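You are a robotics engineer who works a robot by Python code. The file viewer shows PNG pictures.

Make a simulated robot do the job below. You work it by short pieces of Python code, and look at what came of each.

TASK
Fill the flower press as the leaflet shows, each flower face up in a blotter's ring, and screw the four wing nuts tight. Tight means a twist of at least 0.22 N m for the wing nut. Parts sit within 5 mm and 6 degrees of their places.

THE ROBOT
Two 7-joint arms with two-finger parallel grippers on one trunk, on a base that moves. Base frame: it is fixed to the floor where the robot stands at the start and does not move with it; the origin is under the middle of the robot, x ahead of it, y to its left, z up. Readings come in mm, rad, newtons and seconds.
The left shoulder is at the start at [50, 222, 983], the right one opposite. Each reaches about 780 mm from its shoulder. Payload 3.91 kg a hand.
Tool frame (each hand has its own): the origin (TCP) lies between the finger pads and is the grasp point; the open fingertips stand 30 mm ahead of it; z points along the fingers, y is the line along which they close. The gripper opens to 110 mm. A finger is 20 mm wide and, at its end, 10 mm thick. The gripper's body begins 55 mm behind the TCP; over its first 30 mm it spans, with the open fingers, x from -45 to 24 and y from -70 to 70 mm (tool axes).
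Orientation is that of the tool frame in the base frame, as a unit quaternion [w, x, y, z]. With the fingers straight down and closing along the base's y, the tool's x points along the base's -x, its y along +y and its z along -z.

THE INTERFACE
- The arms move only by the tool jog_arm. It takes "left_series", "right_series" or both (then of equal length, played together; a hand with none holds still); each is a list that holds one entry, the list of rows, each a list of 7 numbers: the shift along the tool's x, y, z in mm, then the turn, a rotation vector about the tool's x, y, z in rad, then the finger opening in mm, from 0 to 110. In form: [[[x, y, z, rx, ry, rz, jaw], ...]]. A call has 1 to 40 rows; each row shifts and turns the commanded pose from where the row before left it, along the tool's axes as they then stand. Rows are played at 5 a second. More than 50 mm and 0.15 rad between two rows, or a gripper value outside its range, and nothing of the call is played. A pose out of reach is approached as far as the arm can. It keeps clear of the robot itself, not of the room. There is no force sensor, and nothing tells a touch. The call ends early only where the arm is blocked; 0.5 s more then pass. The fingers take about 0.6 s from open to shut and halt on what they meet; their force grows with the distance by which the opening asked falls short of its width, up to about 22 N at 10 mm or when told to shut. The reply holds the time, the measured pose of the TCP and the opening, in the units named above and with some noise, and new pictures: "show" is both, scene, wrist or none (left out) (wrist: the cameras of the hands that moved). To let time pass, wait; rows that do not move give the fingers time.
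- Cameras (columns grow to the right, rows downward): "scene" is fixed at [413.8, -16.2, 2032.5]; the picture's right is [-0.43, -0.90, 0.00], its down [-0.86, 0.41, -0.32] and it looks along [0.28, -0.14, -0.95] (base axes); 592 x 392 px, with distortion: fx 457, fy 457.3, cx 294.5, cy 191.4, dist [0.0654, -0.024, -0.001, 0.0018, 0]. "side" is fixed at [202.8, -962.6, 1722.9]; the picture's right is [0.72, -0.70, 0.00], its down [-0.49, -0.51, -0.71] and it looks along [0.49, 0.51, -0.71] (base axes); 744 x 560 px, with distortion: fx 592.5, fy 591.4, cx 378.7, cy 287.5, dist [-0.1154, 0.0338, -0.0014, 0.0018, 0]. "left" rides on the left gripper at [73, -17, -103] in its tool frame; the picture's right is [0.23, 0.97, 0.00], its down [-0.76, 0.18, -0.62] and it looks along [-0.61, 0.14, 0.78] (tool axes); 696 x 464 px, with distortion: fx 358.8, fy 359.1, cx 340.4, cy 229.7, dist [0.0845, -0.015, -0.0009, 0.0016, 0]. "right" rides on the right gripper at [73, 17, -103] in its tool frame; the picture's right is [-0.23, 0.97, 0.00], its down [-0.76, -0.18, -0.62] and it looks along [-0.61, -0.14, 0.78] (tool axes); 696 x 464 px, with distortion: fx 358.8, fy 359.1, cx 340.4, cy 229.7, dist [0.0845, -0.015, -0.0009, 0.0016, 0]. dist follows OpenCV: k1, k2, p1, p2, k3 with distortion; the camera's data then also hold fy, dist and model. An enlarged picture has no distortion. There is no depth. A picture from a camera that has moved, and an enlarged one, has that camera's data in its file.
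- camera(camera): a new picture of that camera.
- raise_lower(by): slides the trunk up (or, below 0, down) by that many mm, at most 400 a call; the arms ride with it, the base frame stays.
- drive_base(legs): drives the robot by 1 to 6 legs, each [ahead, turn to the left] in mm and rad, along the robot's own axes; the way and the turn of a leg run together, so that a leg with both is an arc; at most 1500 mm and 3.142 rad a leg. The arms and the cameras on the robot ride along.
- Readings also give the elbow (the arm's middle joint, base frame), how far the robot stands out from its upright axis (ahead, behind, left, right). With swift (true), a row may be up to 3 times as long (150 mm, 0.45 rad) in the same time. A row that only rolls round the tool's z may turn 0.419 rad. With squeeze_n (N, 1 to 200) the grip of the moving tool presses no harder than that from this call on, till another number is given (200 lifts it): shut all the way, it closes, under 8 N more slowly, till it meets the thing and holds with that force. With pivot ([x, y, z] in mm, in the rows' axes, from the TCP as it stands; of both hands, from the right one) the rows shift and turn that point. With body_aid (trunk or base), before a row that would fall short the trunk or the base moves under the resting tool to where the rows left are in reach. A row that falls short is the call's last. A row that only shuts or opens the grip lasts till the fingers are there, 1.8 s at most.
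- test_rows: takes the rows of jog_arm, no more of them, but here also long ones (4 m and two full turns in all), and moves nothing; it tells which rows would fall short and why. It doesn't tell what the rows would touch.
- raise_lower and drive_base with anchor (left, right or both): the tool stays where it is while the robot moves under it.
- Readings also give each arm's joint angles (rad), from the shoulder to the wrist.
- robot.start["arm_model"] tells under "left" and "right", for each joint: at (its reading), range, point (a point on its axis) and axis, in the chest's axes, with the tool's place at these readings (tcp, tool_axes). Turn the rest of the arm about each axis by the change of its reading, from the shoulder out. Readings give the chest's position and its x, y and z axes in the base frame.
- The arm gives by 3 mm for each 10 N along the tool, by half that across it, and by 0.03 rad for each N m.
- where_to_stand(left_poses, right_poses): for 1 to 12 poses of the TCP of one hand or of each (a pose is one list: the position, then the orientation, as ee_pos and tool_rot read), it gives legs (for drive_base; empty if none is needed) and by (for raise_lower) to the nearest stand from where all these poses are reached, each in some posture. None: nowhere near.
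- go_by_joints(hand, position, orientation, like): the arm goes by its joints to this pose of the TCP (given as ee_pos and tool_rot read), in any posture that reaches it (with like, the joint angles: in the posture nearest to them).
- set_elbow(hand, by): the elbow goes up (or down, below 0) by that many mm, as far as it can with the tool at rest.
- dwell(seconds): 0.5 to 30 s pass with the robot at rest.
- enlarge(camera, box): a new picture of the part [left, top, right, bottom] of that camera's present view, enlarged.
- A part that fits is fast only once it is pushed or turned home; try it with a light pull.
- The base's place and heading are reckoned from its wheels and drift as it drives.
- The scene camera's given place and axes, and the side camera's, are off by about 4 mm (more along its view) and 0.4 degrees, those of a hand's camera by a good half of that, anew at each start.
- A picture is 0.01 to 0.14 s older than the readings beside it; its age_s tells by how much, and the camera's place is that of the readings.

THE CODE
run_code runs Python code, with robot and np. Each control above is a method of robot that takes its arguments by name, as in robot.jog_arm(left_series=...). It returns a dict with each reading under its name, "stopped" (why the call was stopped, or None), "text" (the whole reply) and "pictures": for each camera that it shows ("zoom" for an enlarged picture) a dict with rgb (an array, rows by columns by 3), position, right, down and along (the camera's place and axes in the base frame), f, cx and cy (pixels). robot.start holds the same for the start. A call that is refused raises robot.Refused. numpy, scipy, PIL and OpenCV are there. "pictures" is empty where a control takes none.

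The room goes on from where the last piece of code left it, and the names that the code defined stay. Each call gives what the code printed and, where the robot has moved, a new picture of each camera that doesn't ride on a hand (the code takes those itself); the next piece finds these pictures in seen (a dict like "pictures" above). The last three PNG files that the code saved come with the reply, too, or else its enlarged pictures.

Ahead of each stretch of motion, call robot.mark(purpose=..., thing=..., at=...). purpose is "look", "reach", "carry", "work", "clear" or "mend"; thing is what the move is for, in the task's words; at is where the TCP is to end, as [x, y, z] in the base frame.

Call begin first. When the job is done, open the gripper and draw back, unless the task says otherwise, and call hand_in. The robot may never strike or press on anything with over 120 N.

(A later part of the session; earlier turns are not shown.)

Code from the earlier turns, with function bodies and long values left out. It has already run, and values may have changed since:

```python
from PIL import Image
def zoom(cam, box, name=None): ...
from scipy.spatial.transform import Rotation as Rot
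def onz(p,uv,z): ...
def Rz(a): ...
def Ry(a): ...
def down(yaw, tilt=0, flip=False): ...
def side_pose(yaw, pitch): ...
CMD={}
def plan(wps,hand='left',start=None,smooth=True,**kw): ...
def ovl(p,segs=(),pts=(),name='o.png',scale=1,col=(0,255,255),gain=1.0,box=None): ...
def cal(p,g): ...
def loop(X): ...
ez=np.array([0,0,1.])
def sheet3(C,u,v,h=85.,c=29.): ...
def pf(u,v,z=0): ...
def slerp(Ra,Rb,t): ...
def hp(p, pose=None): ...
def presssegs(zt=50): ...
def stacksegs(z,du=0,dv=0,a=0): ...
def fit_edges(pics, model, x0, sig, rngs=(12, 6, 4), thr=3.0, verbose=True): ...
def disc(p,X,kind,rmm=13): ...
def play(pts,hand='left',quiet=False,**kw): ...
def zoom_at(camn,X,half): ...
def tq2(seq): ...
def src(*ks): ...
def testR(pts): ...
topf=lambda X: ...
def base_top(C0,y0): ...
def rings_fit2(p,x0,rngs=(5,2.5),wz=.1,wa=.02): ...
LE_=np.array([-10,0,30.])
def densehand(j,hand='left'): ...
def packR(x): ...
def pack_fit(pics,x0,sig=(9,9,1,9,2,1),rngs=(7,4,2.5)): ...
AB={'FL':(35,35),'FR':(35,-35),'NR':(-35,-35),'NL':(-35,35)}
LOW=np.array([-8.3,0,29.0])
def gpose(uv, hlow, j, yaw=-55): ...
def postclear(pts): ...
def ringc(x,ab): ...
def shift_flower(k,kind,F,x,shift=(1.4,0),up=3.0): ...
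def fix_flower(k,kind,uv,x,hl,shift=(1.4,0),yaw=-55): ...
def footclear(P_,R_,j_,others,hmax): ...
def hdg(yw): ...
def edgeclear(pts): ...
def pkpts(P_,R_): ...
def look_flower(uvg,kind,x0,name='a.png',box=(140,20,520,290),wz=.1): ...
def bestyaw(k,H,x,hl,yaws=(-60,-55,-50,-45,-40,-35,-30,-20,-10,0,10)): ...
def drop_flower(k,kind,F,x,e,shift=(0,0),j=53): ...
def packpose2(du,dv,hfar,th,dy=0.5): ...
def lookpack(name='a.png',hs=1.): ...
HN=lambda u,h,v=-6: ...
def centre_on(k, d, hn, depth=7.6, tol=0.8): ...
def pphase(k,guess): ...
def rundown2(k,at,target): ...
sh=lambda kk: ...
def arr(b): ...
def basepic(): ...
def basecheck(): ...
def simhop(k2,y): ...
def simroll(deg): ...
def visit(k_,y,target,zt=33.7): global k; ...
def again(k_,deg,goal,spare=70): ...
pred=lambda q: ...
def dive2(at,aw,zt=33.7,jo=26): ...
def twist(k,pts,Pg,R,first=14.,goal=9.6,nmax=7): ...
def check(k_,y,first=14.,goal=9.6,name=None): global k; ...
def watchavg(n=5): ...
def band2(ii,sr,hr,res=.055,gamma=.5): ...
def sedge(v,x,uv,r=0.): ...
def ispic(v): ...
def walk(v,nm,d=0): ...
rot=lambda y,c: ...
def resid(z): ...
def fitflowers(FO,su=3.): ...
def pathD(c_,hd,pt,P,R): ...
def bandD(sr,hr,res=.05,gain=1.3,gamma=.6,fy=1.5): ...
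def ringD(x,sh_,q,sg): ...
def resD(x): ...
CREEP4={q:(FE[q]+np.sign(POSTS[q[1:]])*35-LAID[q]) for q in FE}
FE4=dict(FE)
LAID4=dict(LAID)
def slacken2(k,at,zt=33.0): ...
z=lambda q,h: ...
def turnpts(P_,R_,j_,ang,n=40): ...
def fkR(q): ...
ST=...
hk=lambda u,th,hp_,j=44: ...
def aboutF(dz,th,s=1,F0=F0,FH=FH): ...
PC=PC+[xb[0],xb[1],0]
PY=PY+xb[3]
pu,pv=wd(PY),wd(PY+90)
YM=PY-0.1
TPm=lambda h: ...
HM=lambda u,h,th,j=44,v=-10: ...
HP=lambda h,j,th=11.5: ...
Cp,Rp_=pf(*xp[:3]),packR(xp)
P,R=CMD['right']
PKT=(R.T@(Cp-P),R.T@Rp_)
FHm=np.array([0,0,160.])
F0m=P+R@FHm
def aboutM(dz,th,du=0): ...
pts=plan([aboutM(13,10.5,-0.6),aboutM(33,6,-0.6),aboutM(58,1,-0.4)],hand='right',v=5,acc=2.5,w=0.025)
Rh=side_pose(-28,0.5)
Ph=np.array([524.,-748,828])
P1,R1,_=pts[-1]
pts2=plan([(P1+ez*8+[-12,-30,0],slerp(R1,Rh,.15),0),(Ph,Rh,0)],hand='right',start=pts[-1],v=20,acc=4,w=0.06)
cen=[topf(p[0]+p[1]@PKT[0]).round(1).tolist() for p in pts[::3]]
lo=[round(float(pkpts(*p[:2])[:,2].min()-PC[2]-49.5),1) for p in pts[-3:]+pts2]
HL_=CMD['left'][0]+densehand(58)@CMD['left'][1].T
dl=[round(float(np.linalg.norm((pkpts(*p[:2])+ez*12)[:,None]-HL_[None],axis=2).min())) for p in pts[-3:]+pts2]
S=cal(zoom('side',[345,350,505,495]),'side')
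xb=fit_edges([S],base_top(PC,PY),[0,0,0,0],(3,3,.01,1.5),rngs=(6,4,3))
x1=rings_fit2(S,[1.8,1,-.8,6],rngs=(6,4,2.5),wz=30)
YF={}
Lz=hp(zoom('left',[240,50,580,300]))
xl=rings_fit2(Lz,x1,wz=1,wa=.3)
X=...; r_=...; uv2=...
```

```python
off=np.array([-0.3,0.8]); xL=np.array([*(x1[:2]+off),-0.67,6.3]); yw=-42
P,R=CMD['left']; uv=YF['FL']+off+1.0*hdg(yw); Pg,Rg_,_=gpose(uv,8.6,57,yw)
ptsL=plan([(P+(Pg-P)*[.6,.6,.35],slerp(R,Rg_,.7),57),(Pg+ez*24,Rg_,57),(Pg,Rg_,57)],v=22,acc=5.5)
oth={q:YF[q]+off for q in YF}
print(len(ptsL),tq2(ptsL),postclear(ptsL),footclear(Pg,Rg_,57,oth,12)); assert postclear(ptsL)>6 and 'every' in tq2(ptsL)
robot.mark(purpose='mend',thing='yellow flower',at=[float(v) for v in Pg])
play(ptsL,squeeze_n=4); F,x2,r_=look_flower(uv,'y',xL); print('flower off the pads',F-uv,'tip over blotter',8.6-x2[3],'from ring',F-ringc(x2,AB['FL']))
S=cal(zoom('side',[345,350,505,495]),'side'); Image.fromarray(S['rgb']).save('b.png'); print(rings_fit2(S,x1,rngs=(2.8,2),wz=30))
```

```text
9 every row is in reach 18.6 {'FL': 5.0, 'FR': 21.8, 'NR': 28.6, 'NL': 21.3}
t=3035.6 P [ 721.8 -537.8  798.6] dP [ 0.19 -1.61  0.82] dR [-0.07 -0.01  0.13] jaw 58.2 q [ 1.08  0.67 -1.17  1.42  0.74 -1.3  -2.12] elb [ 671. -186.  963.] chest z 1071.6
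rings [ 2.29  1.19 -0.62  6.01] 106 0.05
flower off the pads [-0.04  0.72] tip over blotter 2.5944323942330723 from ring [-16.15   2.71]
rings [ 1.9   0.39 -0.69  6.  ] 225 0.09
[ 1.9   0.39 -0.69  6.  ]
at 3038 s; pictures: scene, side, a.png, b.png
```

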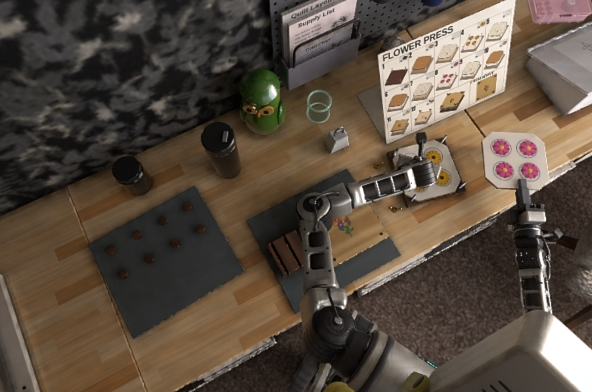

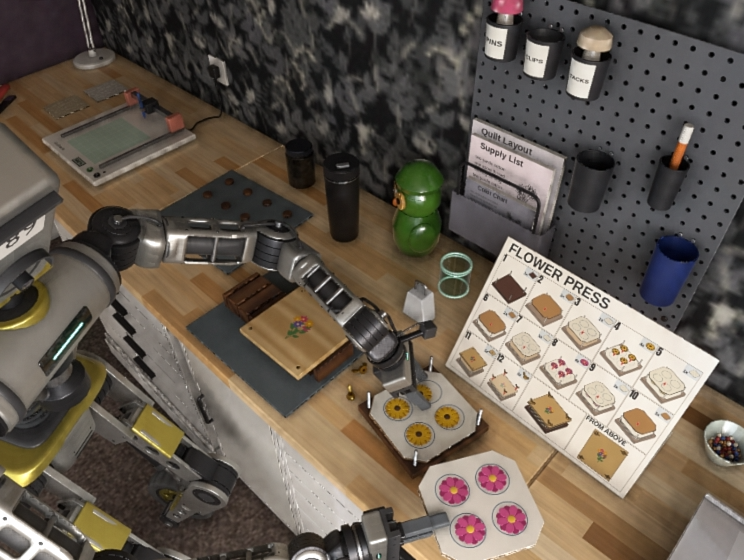

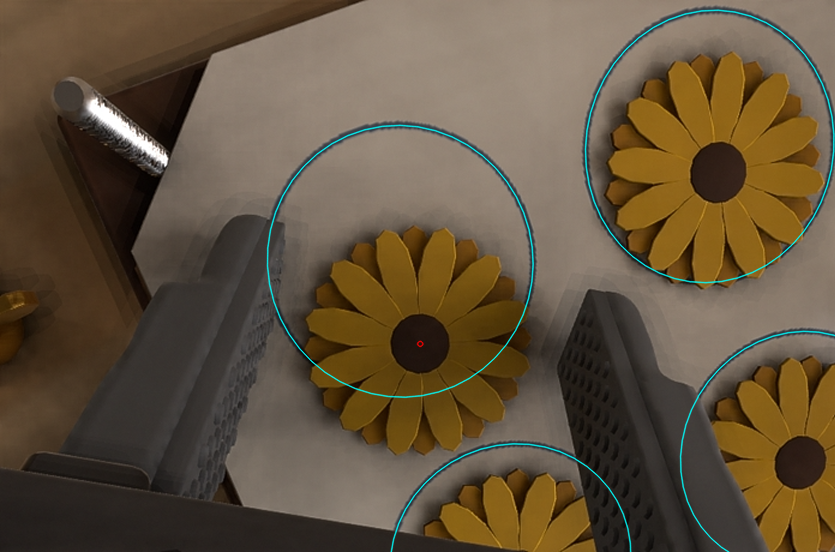

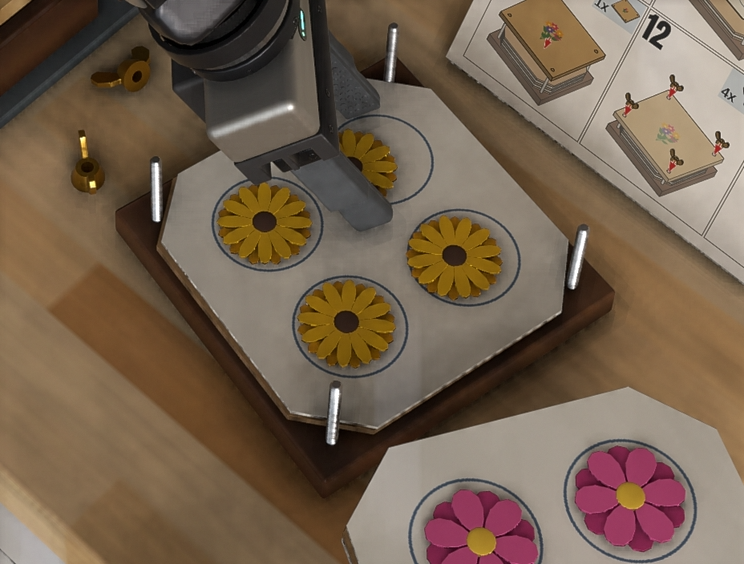

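```python
robot.mark(purpose='mend',thing='blotter',at=[float(v) for v in CMD['left'][0]-pu*2-ez*4])
BP0=basepic(); P,R=CMD['left']; PD0=P.copy()
play([(P-ez*d,R,57) for d in(1.6,3.0,3.9,4.3)])
F,x3,r_=look_flower(F,'y',x2); print('blotter height seen',x3[3],'tip by CMD',8.6-4.3)
S=cal(zoom('side',[345,350,505,495]),'side'); Image.fromarray(S['rgb']).save('b.png'); rings_fit2(S,x1,rngs=(2.8,2),wz=30); basecheck()
```

```text
t=3038.8 P [ 721.4 -537.9  796.8] dP [-0.21 -1.71  3.32] dR [-0.08 -0.12  0.03] jaw 58.3 q [ 1.08  0.67 -1.17  1.42  0.74 -1.3  -2.12] elb [ 674. -185.  964.] chest z 1071.7
rings [ 1.61  1.4  -0.56  3.78] 103 0.05
blotter height seen 3.782878825639234 tip by CMD 4.3
rings [ 1.74  0.34 -0.63  6.  ] 226 0.12
base shift px (np.int64(-2), np.int64(0), 0.99)
at 3043 s; pictures: scene, side, a.png, b.png
```

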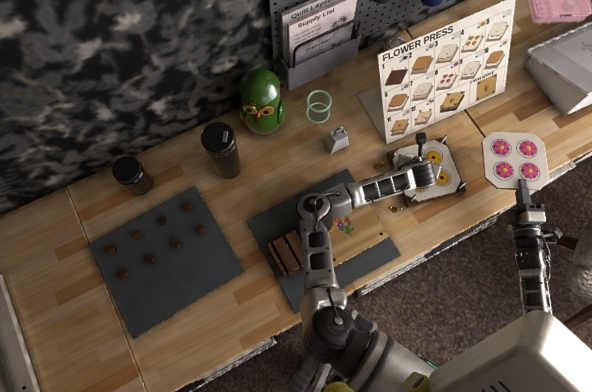

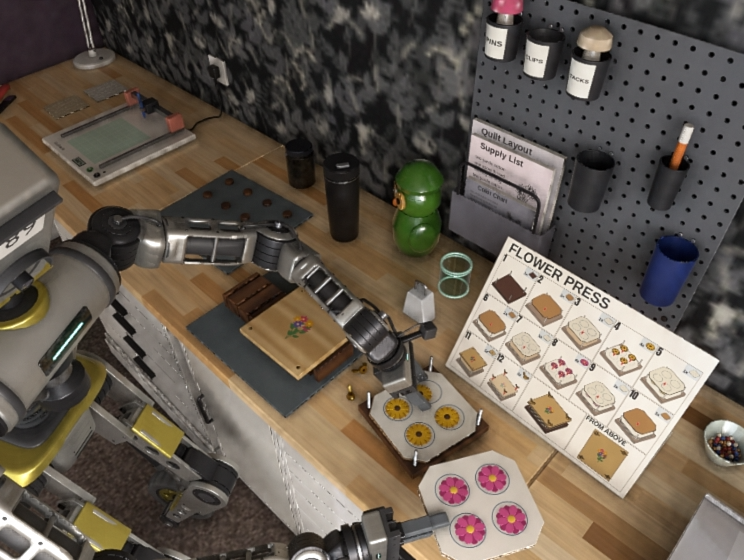

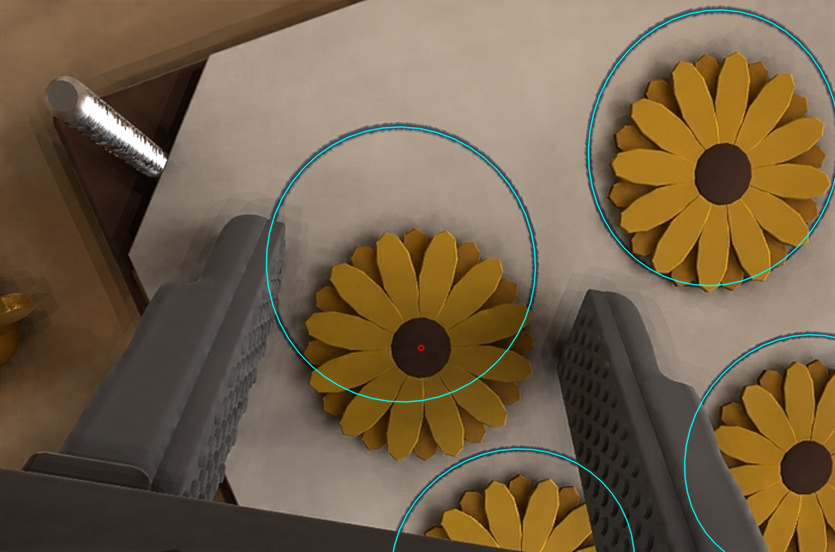

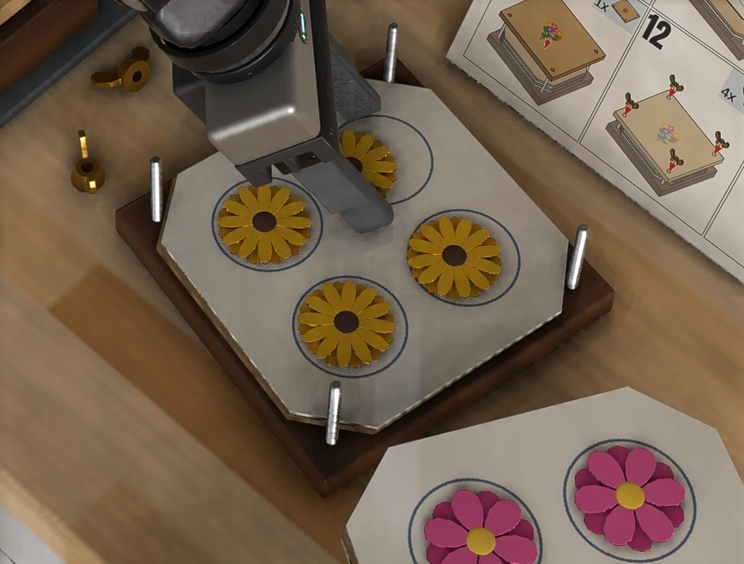

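```python
P,R=CMD['left']; P1=P+ez*1.0
play([(P1,R,57)]+[(P1-pu*d-pv*d*.08,R,57) for d in(.7,1.4,2.0,2.3)])
F,x3,r_=look_flower(F,'y',x3); print('blotter height seen',x3[3])
S=cal(zoom('side',[345,350,505,495]),'side'); Image.fromarray(S['rgb']).save('b.png'); xs=rings_fit2(S,x1,rngs=(4,2),wz=30); basecheck()
```

```text
t=3046.0 P [ 721.7 -537.2  797.3] dP [ 2.39 -1.22  2.82] dR [-0.31 -0.42 -0.  ] jaw 58.3 q [ 1.08  0.67 -1.17  1.42  0.73 -1.3  -2.11] elb [ 669. -183.  962.] chest z 1071.6
rings [-0.64  1.29 -0.59  4.74] 103 0.05
blotter height seen 4.740149954764087
rings [ 0.37  0.24 -0.58  6.  ] 219 0.11
base shift px (np.int64(-2), np.int64(0), 0.99)
at 3050 s; pictures: scene, side, a.png, b.png
```

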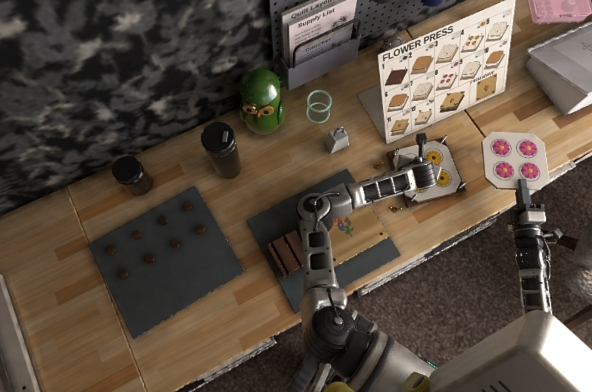

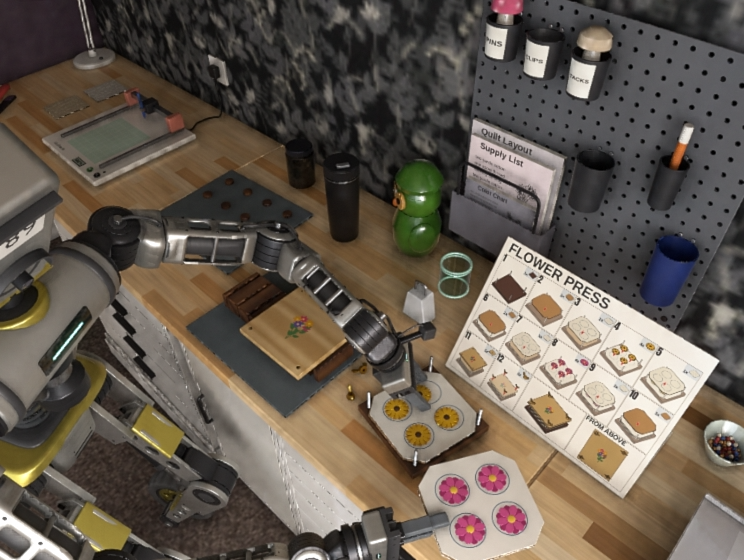

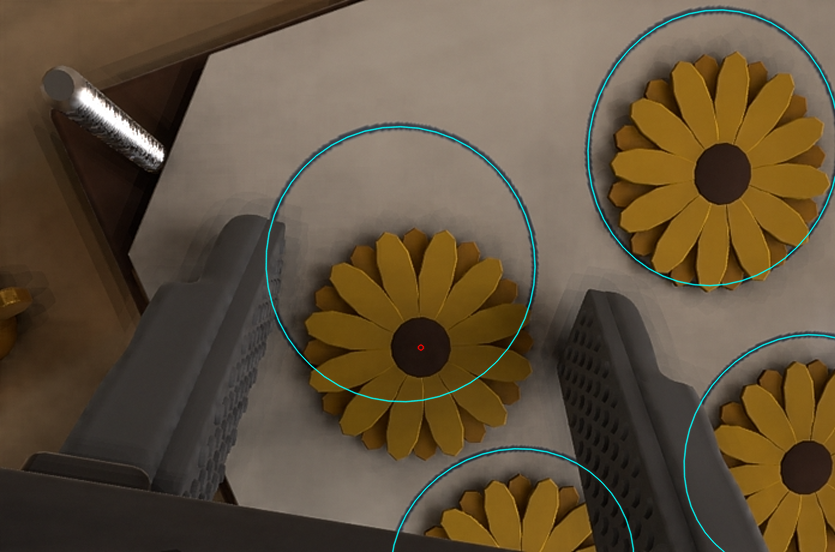

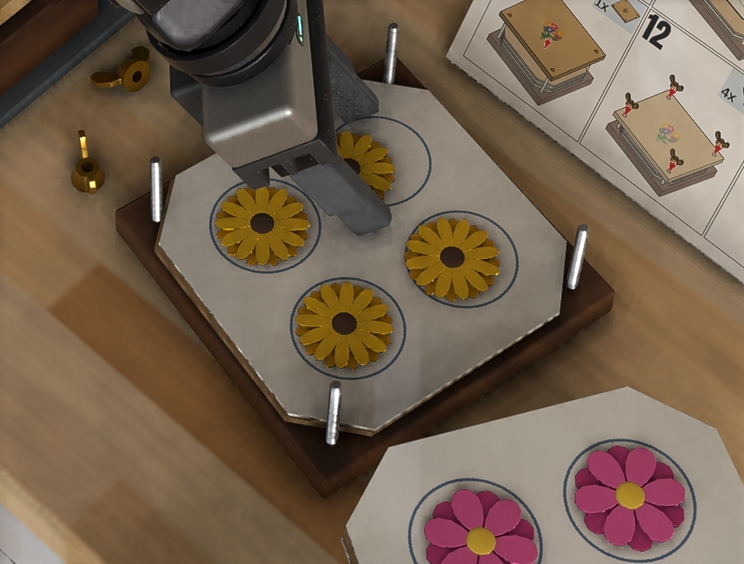

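```python
P,R=CMD['left']; P1=P-pu*.25
robot.mark(purpose='mend',thing='yellow flower',at=[float(v) for v in P1+ez*2.2])
play([(P1+ez*.4,R,57),(P1+ez*1.2,R,57),(P1+ez*2.0+pu*.2,R,57),(P1+ez*2.3+pu*.3,R,57)],quiet=True)
F,x2,r_=look_flower(F,'y',x3); P,R=CMD['left']; tipH=topf(P+R@LE_)[2]; pad=topf(P+R@LOW)[:2]; print('tip over blotter',tipH-x2[3],'flower off the pads',F+hdg(yw)*.6-pad)
S=cal(zoom('side',[345,350,505,495]),'side'); x1=rings_fit2(S,xs,rngs=(3,2),wz=30); basecheck()
print('FL ring off nominal',ringc(x1,AB['FL'])-AB['FL'])
```

```text
rings [ 0.01  1.39 -0.51  7.04] 101 0.04
tip over blotter 0.5565958760675223 flower off the pads [0.37 0.84]
rings [-0.69  0.42 -0.55  6.  ] 221 0.1
base shift px (np.int64(0), np.int64(0), 0.99)
FL ring off nominal [-0.35  0.08]
at 3055 s; pictures: scene, side, a.png
```

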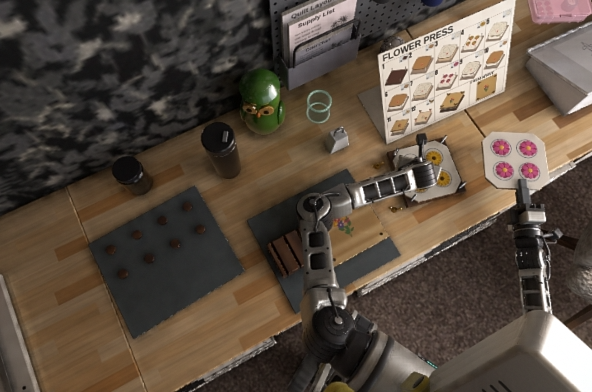

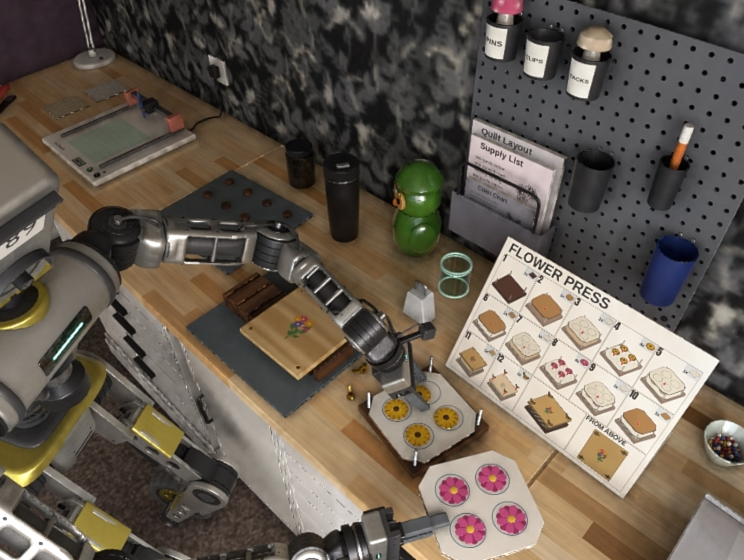

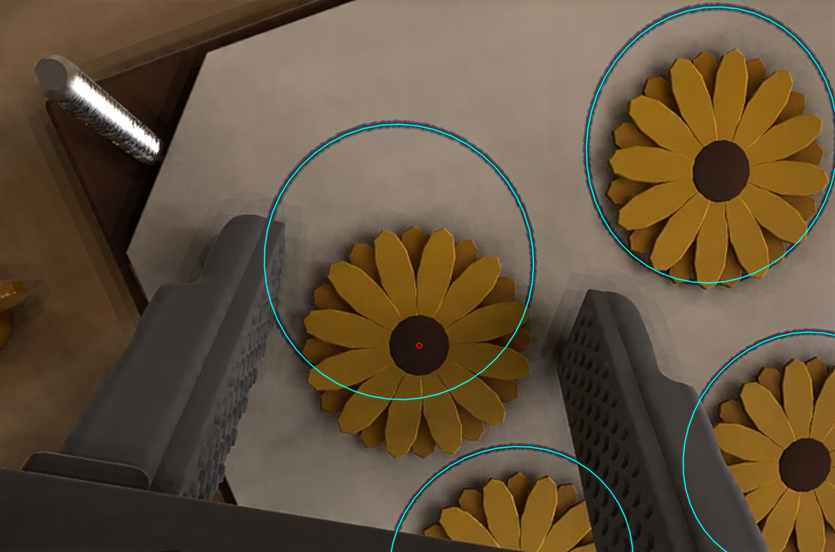

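```python
P,R=CMD['left']; e=(F+hdg(yw)*.6-pad)*.6; P=P+pu*e[0]+pv*e[1]+ez*1.2
play([(P-pu*e[0]-pv*e[1],R,57),(P,R,57),(P,R,57)],quiet=True)
F,x2,r_=look_flower(F,'y',x2); tipH=topf(P+R@LE_)[2]; print('tip over blotter',tipH-x2[3]); assert 1.0<tipH-x2[3]<2.4
play([(P,R,0)],quiet=True,squeeze_n=4)
F,x2,r_=look_flower(F,'y',x2); print('gripped',ST['left_opening'],F); assert 42<ST['left_opening']<50
SH=np.array([4.45,-1.1])
F2,x2,e=shift_flower('FL','y',F,x2,SH); assert np.linalg.norm(e)<3.5
```

```text
rings [ 0.11  1.97 -0.53  7.43] 107 0.04
tip over blotter 1.3692347369172735
rings [-0.23  1.42 -0.53  6.85] 107 0.05
gripped 44.8 [19.25 39.19]
rings [-0.16  1.61 -0.53  6.61] 86 0.05
FL held, off target by [-0.13 -0.23] opening 44.8
at 3065 s; pictures: scene, side, a.png
```

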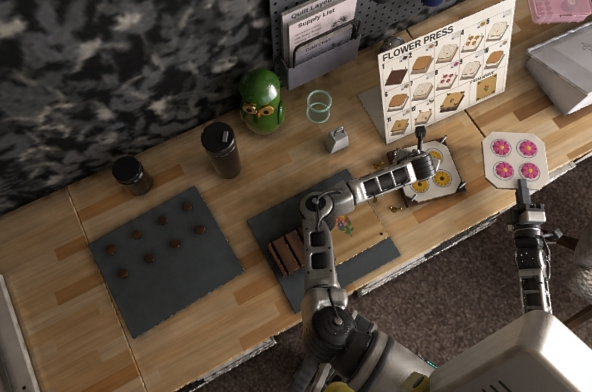

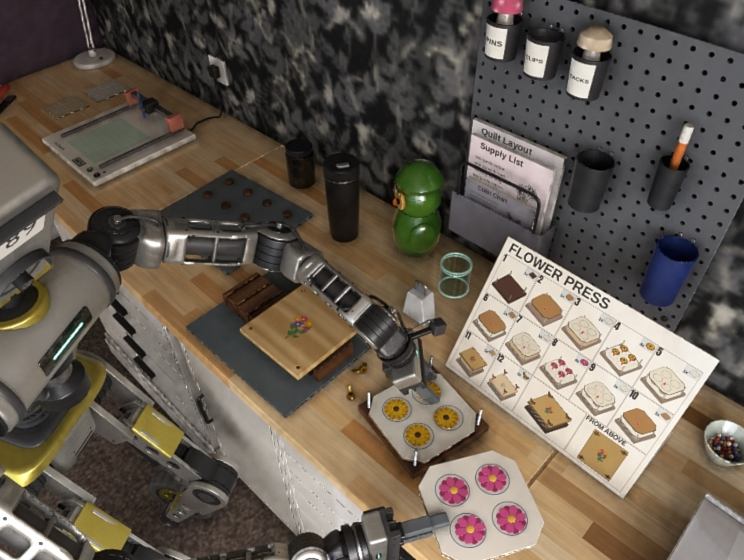

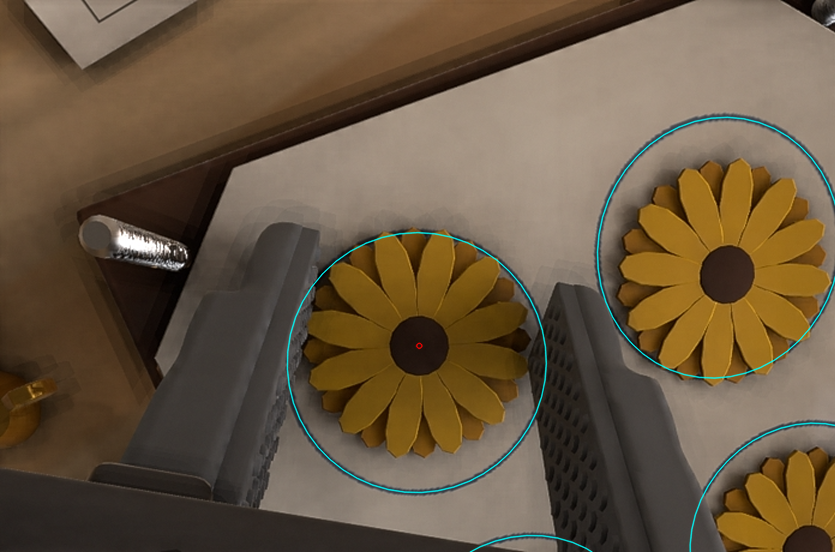

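```python
F2,x2=drop_flower('FL','y',F2,x2,e*0,SH)
x1old=np.array([1.9,0.42,-0.68,6])
YH={k:ringc(x2,AB[k])+YF[k]-ringc(x1old,AB[k]) for k in YF}; YH['FL']=F2
YH['FR'],_,_=look_flower(YH['FR'],'y',x2,name=None,box=(200,0,620,280)); print(YH, YH['FR']-ringc(x2,AB['FR']))
o=bestyaw('FR',YH,x2,x2[3]+1.6,yaws=(-60,-50,-45,-40,-35,-30))
assert min([t for t in o if t[0]==-45][0][1:])>4
F2,x2=fix_flower('FR','y',YH['FR']+hdg(-45),x2,x2[3]+1.6,shift=np.array([2.6,-.7]),yaw=-45); YH['FR']=F2
```

```text
rings [-0.13  1.46 -0.55  7.07] 89 0.04
FL let go, from ring centre [ 4.21 -1.14]
rings [-0.06  1.49 -0.57  7.05] 109 0.05
{'FL': array([39.42, 34.99]), 'FR': array([ 29.88, -31.95]), 'NR': array([-37.23, -32.3 ]), 'NL': array([-36.97,  36.43])} [-4.65  1.92]
FR (-60, 37.1, 33.8, 19.8, 25.5)
FR (-50, 35.2, 35.0, 15.7, 20.2)
FR (-45, 28.5, 27.9, 13.0, 17.5)
FR (-40, 22.1, 22.3, 10.5, 15.0)
FR (-35, 18.1, 19.5, 8.4, 12.9)
FR (-30, 17.5, 20.1, 6.9, 11.2)
FR 7 every row is in reach 9.4
rings [-1.31  0.07 -0.5   7.92] 63 0.04
   before grip: flower off the pads by [-2.08 -1.  ] tip over blotter 0.75
rings [-1.55  0.63 -0.49  8.33] 40 0.04
   gripped 46.0 [ 28.64 -32.72]
rings [-0.38  1.23 -0.64  6.49] 54 0.06
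FR held, off target by [-1.27 -0.64] opening 46.0
rings [-0.96  0.67 -0.78  7.28] 56 0.05
FR let go, from ring centre [ 3.15 -0.1 ]
at 3082 s; pictures: scene, side, a.png
```

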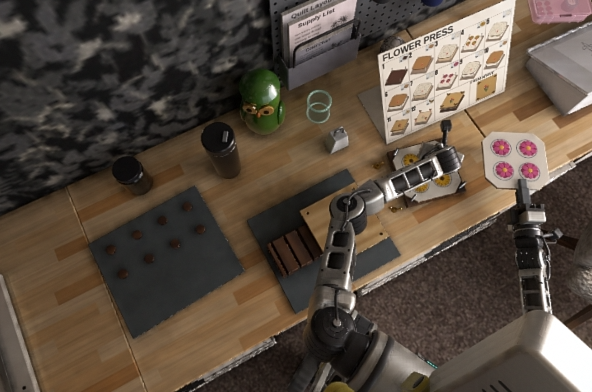

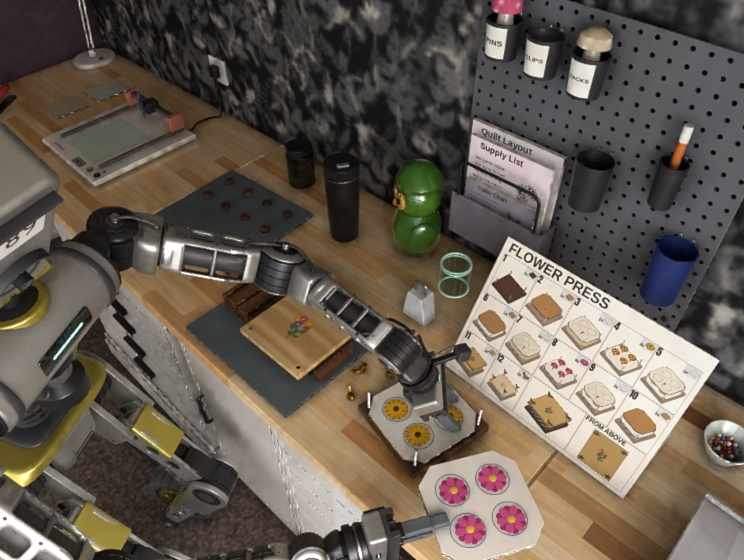

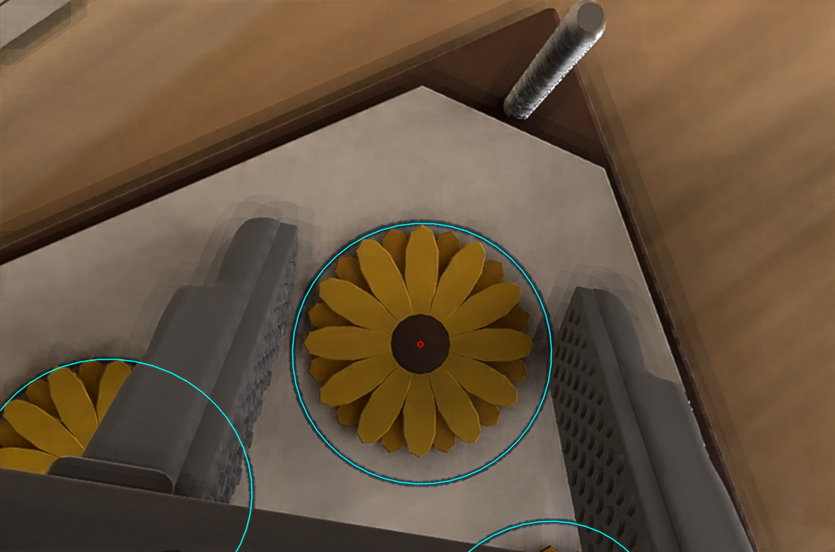

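```python
xa=np.array([-0.6,0.9,-.6,7.2]); rel={'FL':np.array([4.21,-1.14]),'FR':np.array([3.15,-.1]),'NR':YF['NR']-ringc(x1old,AB['NR']),'NL':YF['NL']-ringc(x1old,AB['NL'])}
YH={k:ringc(xa,AB[k])+rel[k] for k in rel}
o=bestyaw('NR',YH,xa,8.9,yaws=(-60,-55,-50,-45,-40,-35,-30))
yw=max(o,key=lambda t:min(min(t[1:]),10)-abs(t[0]+45)*.1)[0]; print('yaw',yw)
assert min([t for t in o if t[0]==yw][0][1:])>4
F2,x2=fix_flower('NR','y',YH['NR']+hdg(yw)*.8,xa,9.1,shift=np.array([1.6,-1.0]),yaw=yw); rel['NR']=F2-ringc(x2,AB['NR'])
```

```text
NR (-60, 9.3, 11.1, 22.9, 21.7)
NR (-55, 8.3, 10.9, 24.6, 24.5)
NR (-50, 8.9, 11.4, 21.4, 23.7)
NR (-45, 8.9, 10.1, 18.4, 20.9)
NR (-40, 6.5, 8.5, 15.5, 18.2)
NR (-35, 5.8, 7.8, 12.9, 15.7)
NR (-30, 3.7, 5.5, 10.6, 13.6)
yaw -45
NR 8 every row is in reach 9.1
rings [-0.02  0.12 -0.57  7.5 ] 117 0.06
   before grip: flower off the pads by [0.27 0.08] tip over blotter 1.6
rings [-0.36  0.56 -0.53  6.13] 128 0.06
   gripped 44.7 [-35.39 -33.8 ]
rings [ 0.02  0.48 -0.53  6.48] 115 0.06
NR held, off target by [-0.37  0.08] opening 45.1
rings [-0.    0.4  -0.53  6.83] 128 0.06
NR let go, from ring centre [ 1.2  -0.78]
at 3095 s; pictures: scene, side, a.png
```

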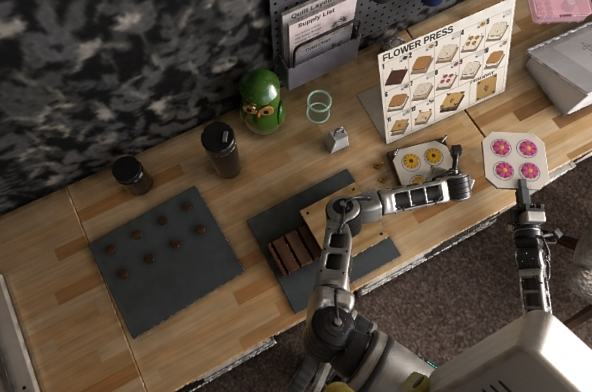

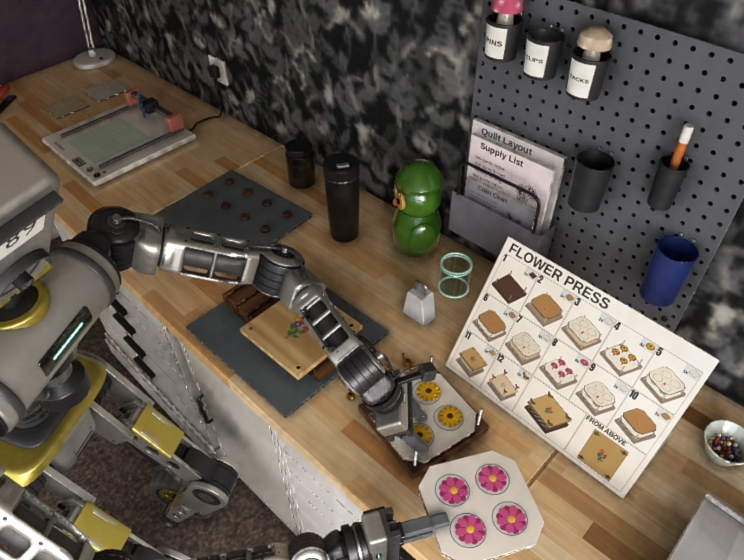

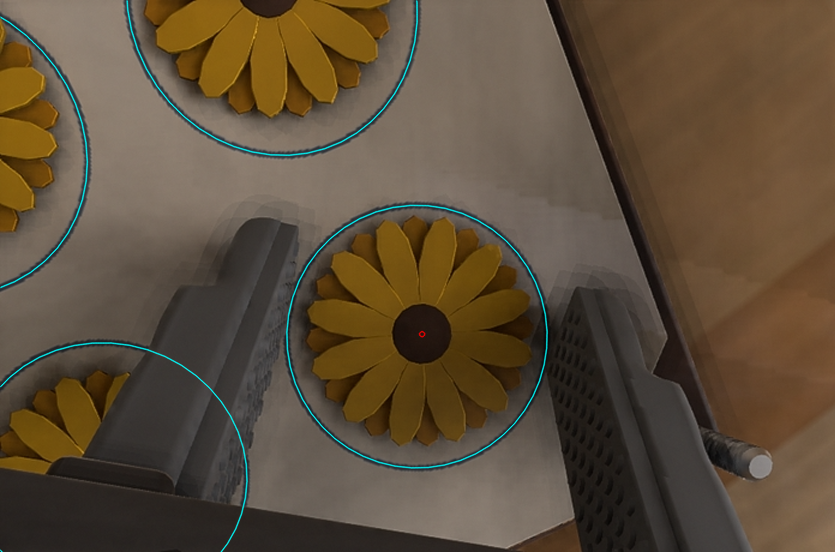

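```python
xa=np.array([0.1,1.0,-.55,7.0])
YH={k:ringc(xa,AB[k])+rel[k] for k in rel}
o=bestyaw('NL',YH,xa,8.7,yaws=(-55,-50,-45,-40,-35,-30))
yw=max(o,key=lambda t:min(min(t[1:]),10)-abs(t[0]+42)*.1)[0]; print('yaw',yw)
assert min([t for t in o if t[0]==yw][0][1:])>4
F2,x2=fix_flower('NL','y',YH['NL']+hdg(yw)*.8,xa,8.8,shift=np.array([.9,-.7]),yaw=yw); rel['NL']=F2-ringc(x2,AB['NL'])
```

```text
NL (-55, 22.5, 21.7, 22.7, 22.4)
NL (-50, 23.1, 21.9, 19.6, 19.6)
NL (-45, 23.8, 23.3, 16.7, 17.1)
NL (-40, 23.3, 23.0, 14.1, 14.8)
NL (-35, 22.6, 23.0, 11.8, 12.9)
NL (-30, 19.6, 21.2, 10.0, 11.5)
yaw -40
NL 7 every row is in reach 10.8
rings [-0.44  0.96 -0.52  6.62] 141 0.06
   before grip: flower off the pads by [-1.06  0.68] tip over blotter 2.18
rings [-0.69  1.17 -0.52  6.63] 150 0.06
   gripped 44.9 [-35.72  36.18]
rings [-0.59  0.99 -0.56  6.73] 149 0.06
NL held, off target by [-0.15  0.13] opening 45.1
rings [-0.8   0.96 -0.54  7.01] 154 0.06
NL let go, from ring centre [ 0.88 -0.48]
at 3108 s; pictures: scene, side, a.png
```

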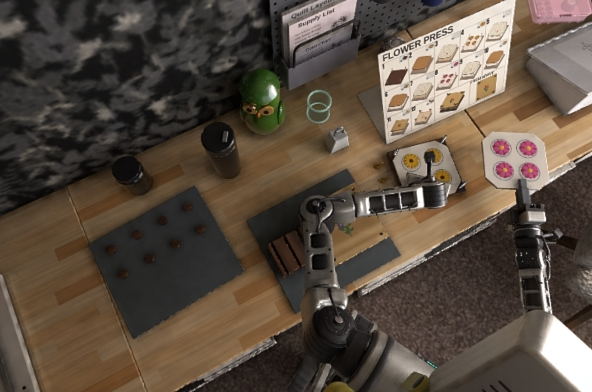

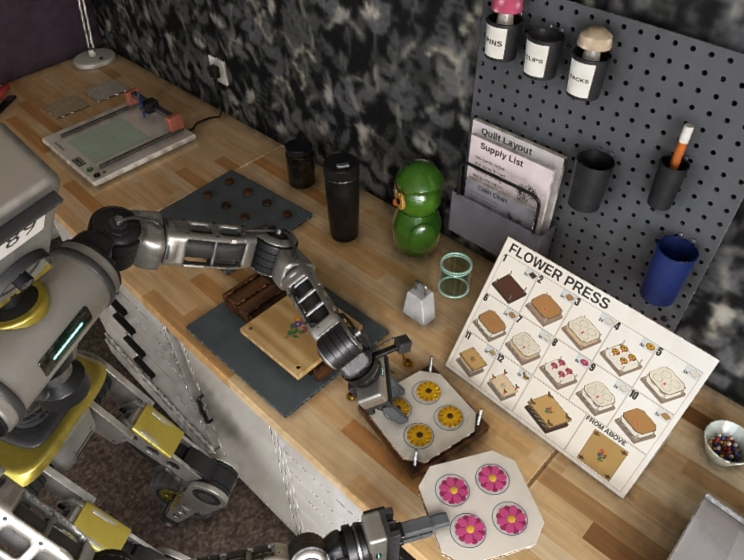

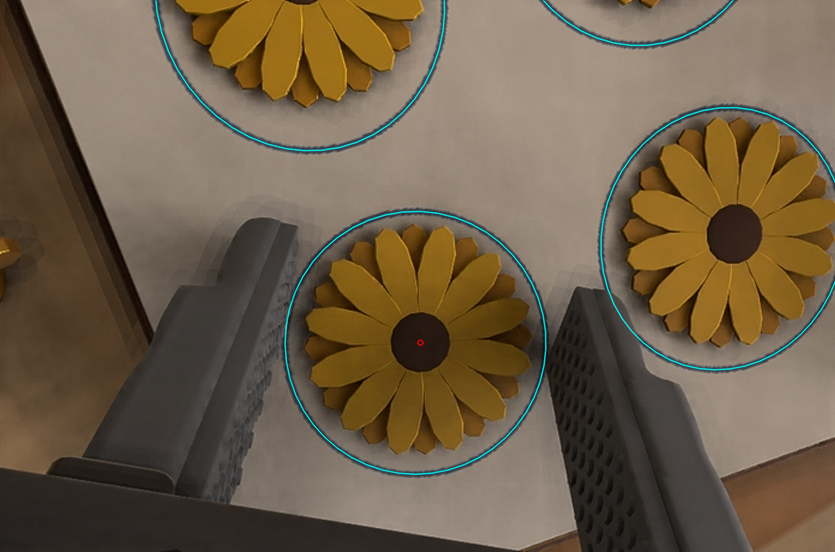

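```python
P,R=CMD['left']; Pw=np.array([737.,-533,925]); robot.mark(purpose='clear',thing='yellow flower',at=[float(v) for v in Pw])
Rw=down(-52,30,True)
pts=plan([(P+ez*22,R,55),(P+[22,0,75],slerp(R,Rw,.4),57),(Pw,Rw,57)],v=34,acc=8); print(tq2(pts),postclear(pts)); r=play(pts)
S=cal(zoom('side',[345,350,505,495]),'side'); x1=rings_fit2(S,x1,rngs=(2.8,2),wz=30,wa=.02); YF1={}
xb=fit_edges([S],base_top(PC,PY),[0,0,0,0],(3,3,.01,1.5),rngs=(4,3,2))
for k in AB:
    X=pf(*(ringc(x1,AB[k])+rel[k]),6+3.7); uv,_=disc(S,X,'y'); YF1[k]=topf(onz(S,uv,X[2]))[:2]; print(k,'from ring',(YF1[k]-ringc(x1,AB[k])).round(2),'from nominal',(YF1[k]-AB[k]).round(2))
Image.fromarray(S['rgb']).resize((1042,790),Image.BICUBIC).save('a.png')
P,R=CMD['right']; Cg=P+R@PKT[0]
Sg_=zoom_at('side',Cg,55); Cg_=zoom_at('scene',Cg,40)
g=topf(Cg); xp=pack_fit([Sg_,Cg_],[*g,-28-PY-.5,1,0],sig=(9,9,2,9,2,1),rngs=(9,5,2.5))
Cp,Rp_=pf(*xp[:3]),packR(xp); print('pack top centre in tool',R.T@(Cp-P),'was',PKT[0],'rot',np.degrees(Rot.from_matrix(Rp_@(Rz(-28)@Ry(.5)).T).as_rotvec()))
ovl(Sg_,loop(sheet3(Cp,Rp_[:,0],Rp_[:,1])),name='b.png',scale=1.1)
zoom('right',[250,20,420,240],'c.png'); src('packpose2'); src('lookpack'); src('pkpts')
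```

```text
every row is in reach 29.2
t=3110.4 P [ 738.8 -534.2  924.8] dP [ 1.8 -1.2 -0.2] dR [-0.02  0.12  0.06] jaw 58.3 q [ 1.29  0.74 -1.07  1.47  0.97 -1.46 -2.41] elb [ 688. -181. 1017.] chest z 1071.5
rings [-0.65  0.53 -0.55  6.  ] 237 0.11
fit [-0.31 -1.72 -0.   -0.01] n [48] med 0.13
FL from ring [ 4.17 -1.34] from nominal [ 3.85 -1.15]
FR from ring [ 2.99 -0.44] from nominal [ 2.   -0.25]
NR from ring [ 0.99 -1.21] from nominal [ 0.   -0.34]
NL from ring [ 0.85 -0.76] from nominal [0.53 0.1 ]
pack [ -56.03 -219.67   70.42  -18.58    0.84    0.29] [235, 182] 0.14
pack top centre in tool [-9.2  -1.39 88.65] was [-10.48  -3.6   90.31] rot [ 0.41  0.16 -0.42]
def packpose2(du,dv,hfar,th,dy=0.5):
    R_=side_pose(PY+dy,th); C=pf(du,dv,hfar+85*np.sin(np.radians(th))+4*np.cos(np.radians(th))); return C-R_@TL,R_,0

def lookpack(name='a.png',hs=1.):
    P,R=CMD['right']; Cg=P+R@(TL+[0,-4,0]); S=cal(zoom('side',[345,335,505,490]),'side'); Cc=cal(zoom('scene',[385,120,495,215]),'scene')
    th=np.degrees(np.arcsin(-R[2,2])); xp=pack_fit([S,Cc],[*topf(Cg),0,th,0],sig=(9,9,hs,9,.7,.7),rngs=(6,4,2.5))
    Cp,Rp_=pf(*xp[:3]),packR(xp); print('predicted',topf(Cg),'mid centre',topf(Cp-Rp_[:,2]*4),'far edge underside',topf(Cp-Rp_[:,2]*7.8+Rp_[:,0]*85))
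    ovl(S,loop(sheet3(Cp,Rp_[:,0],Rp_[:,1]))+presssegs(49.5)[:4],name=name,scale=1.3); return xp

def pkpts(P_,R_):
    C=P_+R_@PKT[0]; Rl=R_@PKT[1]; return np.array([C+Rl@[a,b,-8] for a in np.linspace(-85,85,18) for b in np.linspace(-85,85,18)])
at 3115 s; pictures: scene, side, a.png, b.png, c.png
```

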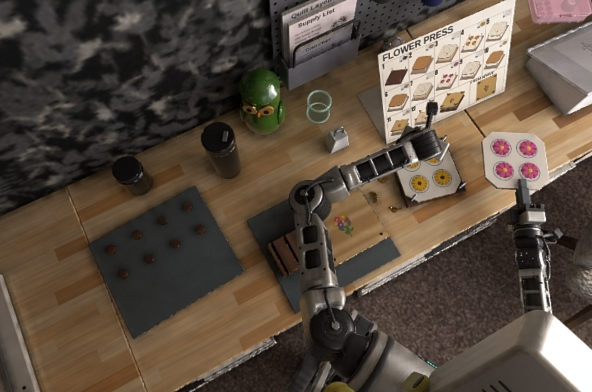

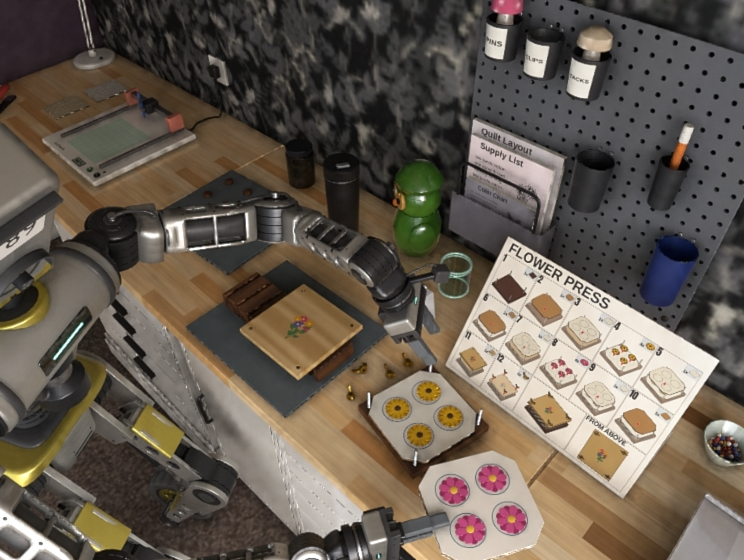

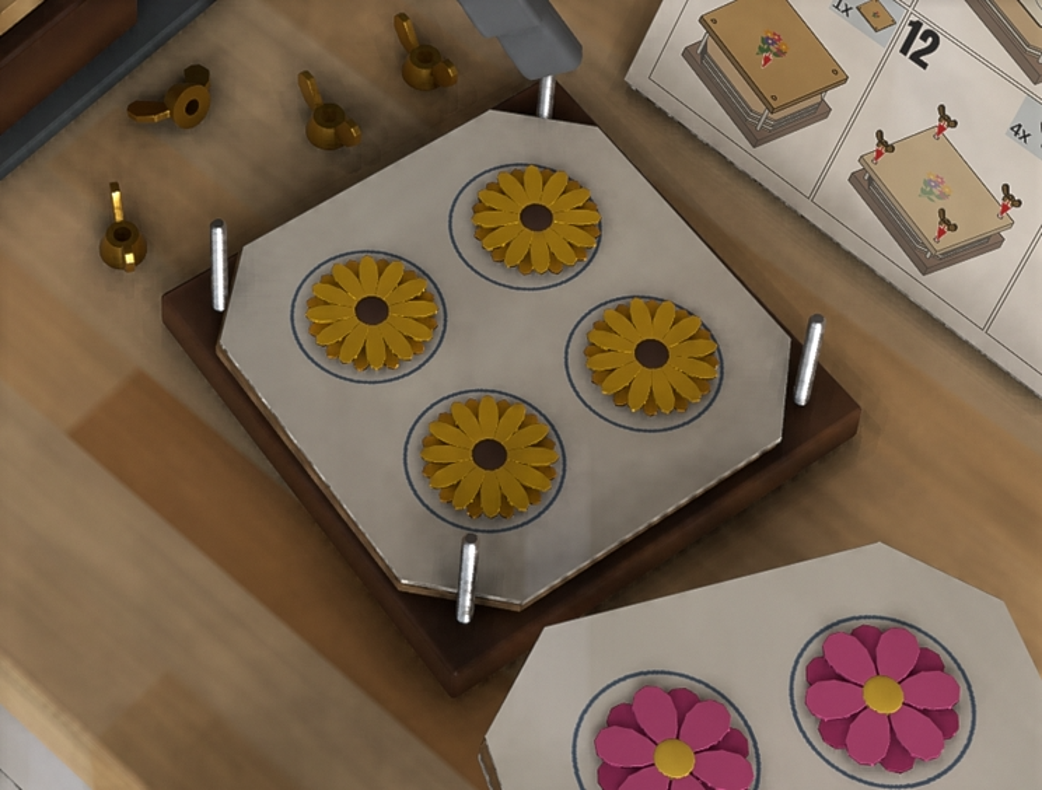

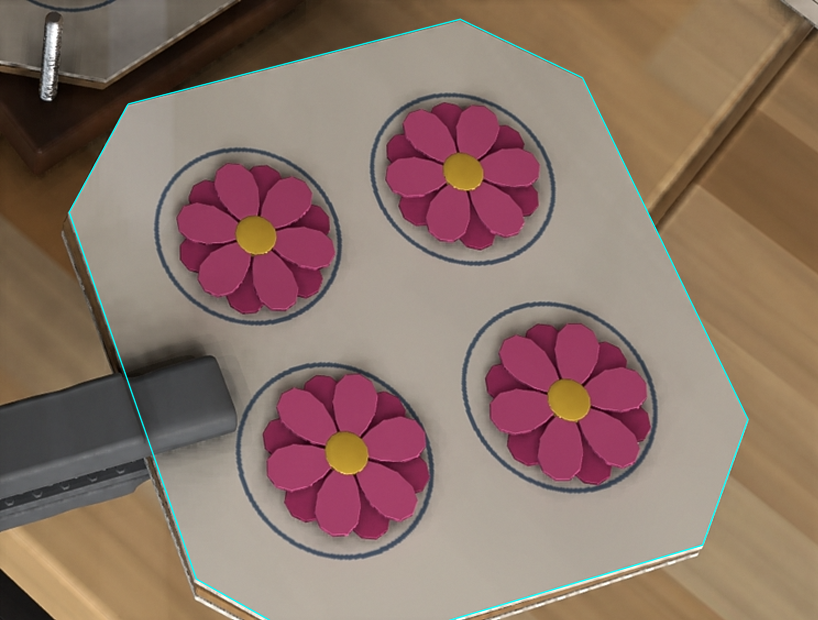

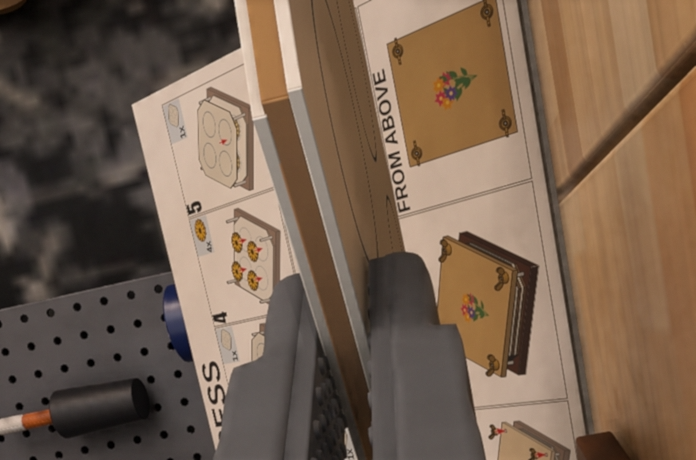

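```python
TL=np.array([-9.9,1.5,89.6]); DY=0.5
P,R=CMD['right']; Pa,Ra,_=packpose2(0.6,0,60,4,dy=DY)
pts=plan([(P+(Pa-P)*.45+ez*10,slerp(R,Ra,.5),0),(Pa+ez*4-pv*14,slerp(R,Ra,.93),0),(Pa,Ra,0)],hand='right',v=20,acc=4,w=0.06)
print(len(pts),Pa,testR(pts+plan([packpose2(1,0,7,11.5,dy=0)],hand='right',start=pts[-1])))
lo=[round(float(pkpts(*p[:2])[:,2].min()-PC[2]-49.5),1) for p in pts]; print('over post tops',lo)
HL_=CMD['left'][0]+densehand(57)@CMD['left'][1].T; dl=[round(float(np.linalg.norm((pkpts(*p[:2])+ez*12)[:,None]-HL_[None],axis=2).min())) for p in pts]; print('to left hand',dl)
assert min(lo)>8 and min(dl)>25
robot.mark(purpose='mend',thing='blotter',at=[float(v) for v in packpose2(2,0,6.5,11.5,dy=0)[0]])
r=play(pts,'right'); xp=lookpack()
```

```text
15 [ 610.23 -570.02  835.87] every row is in reach
over post tops [13.8, 15.0, 16.8, 18.8, 20.8, 21.9, 21.5, 20.6, 19.5, 18.3, 17.0, 15.8, 14.4, 11.8, 10.4]
to left hand [160, 152, 141, 125, 106, 88, 71, 58, 51, 50, 51, 52, 53, 56, 57]
t=3120.2 P [ 608.2 -569.8  838.9] dP [-2.03  0.22  3.03] dR [ 0.01 -0.09  0.04] jaw 7.5 q [ 0.78  0.08 -1.1   1.22 -0.09 -0.1  -0.77] elb [ 134. -500.  864.] chest z 1071.5
pack [ 0.67  0.25 74.94  0.05  3.92  0.23] [191, 88] 0.16
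predicted [ 0.88  0.   73.91] mid centre [ 0.4   0.26 70.95] far edge underside [84.94  0.35 61.34]
at 3120 s; pictures: scene, side, a.png
```

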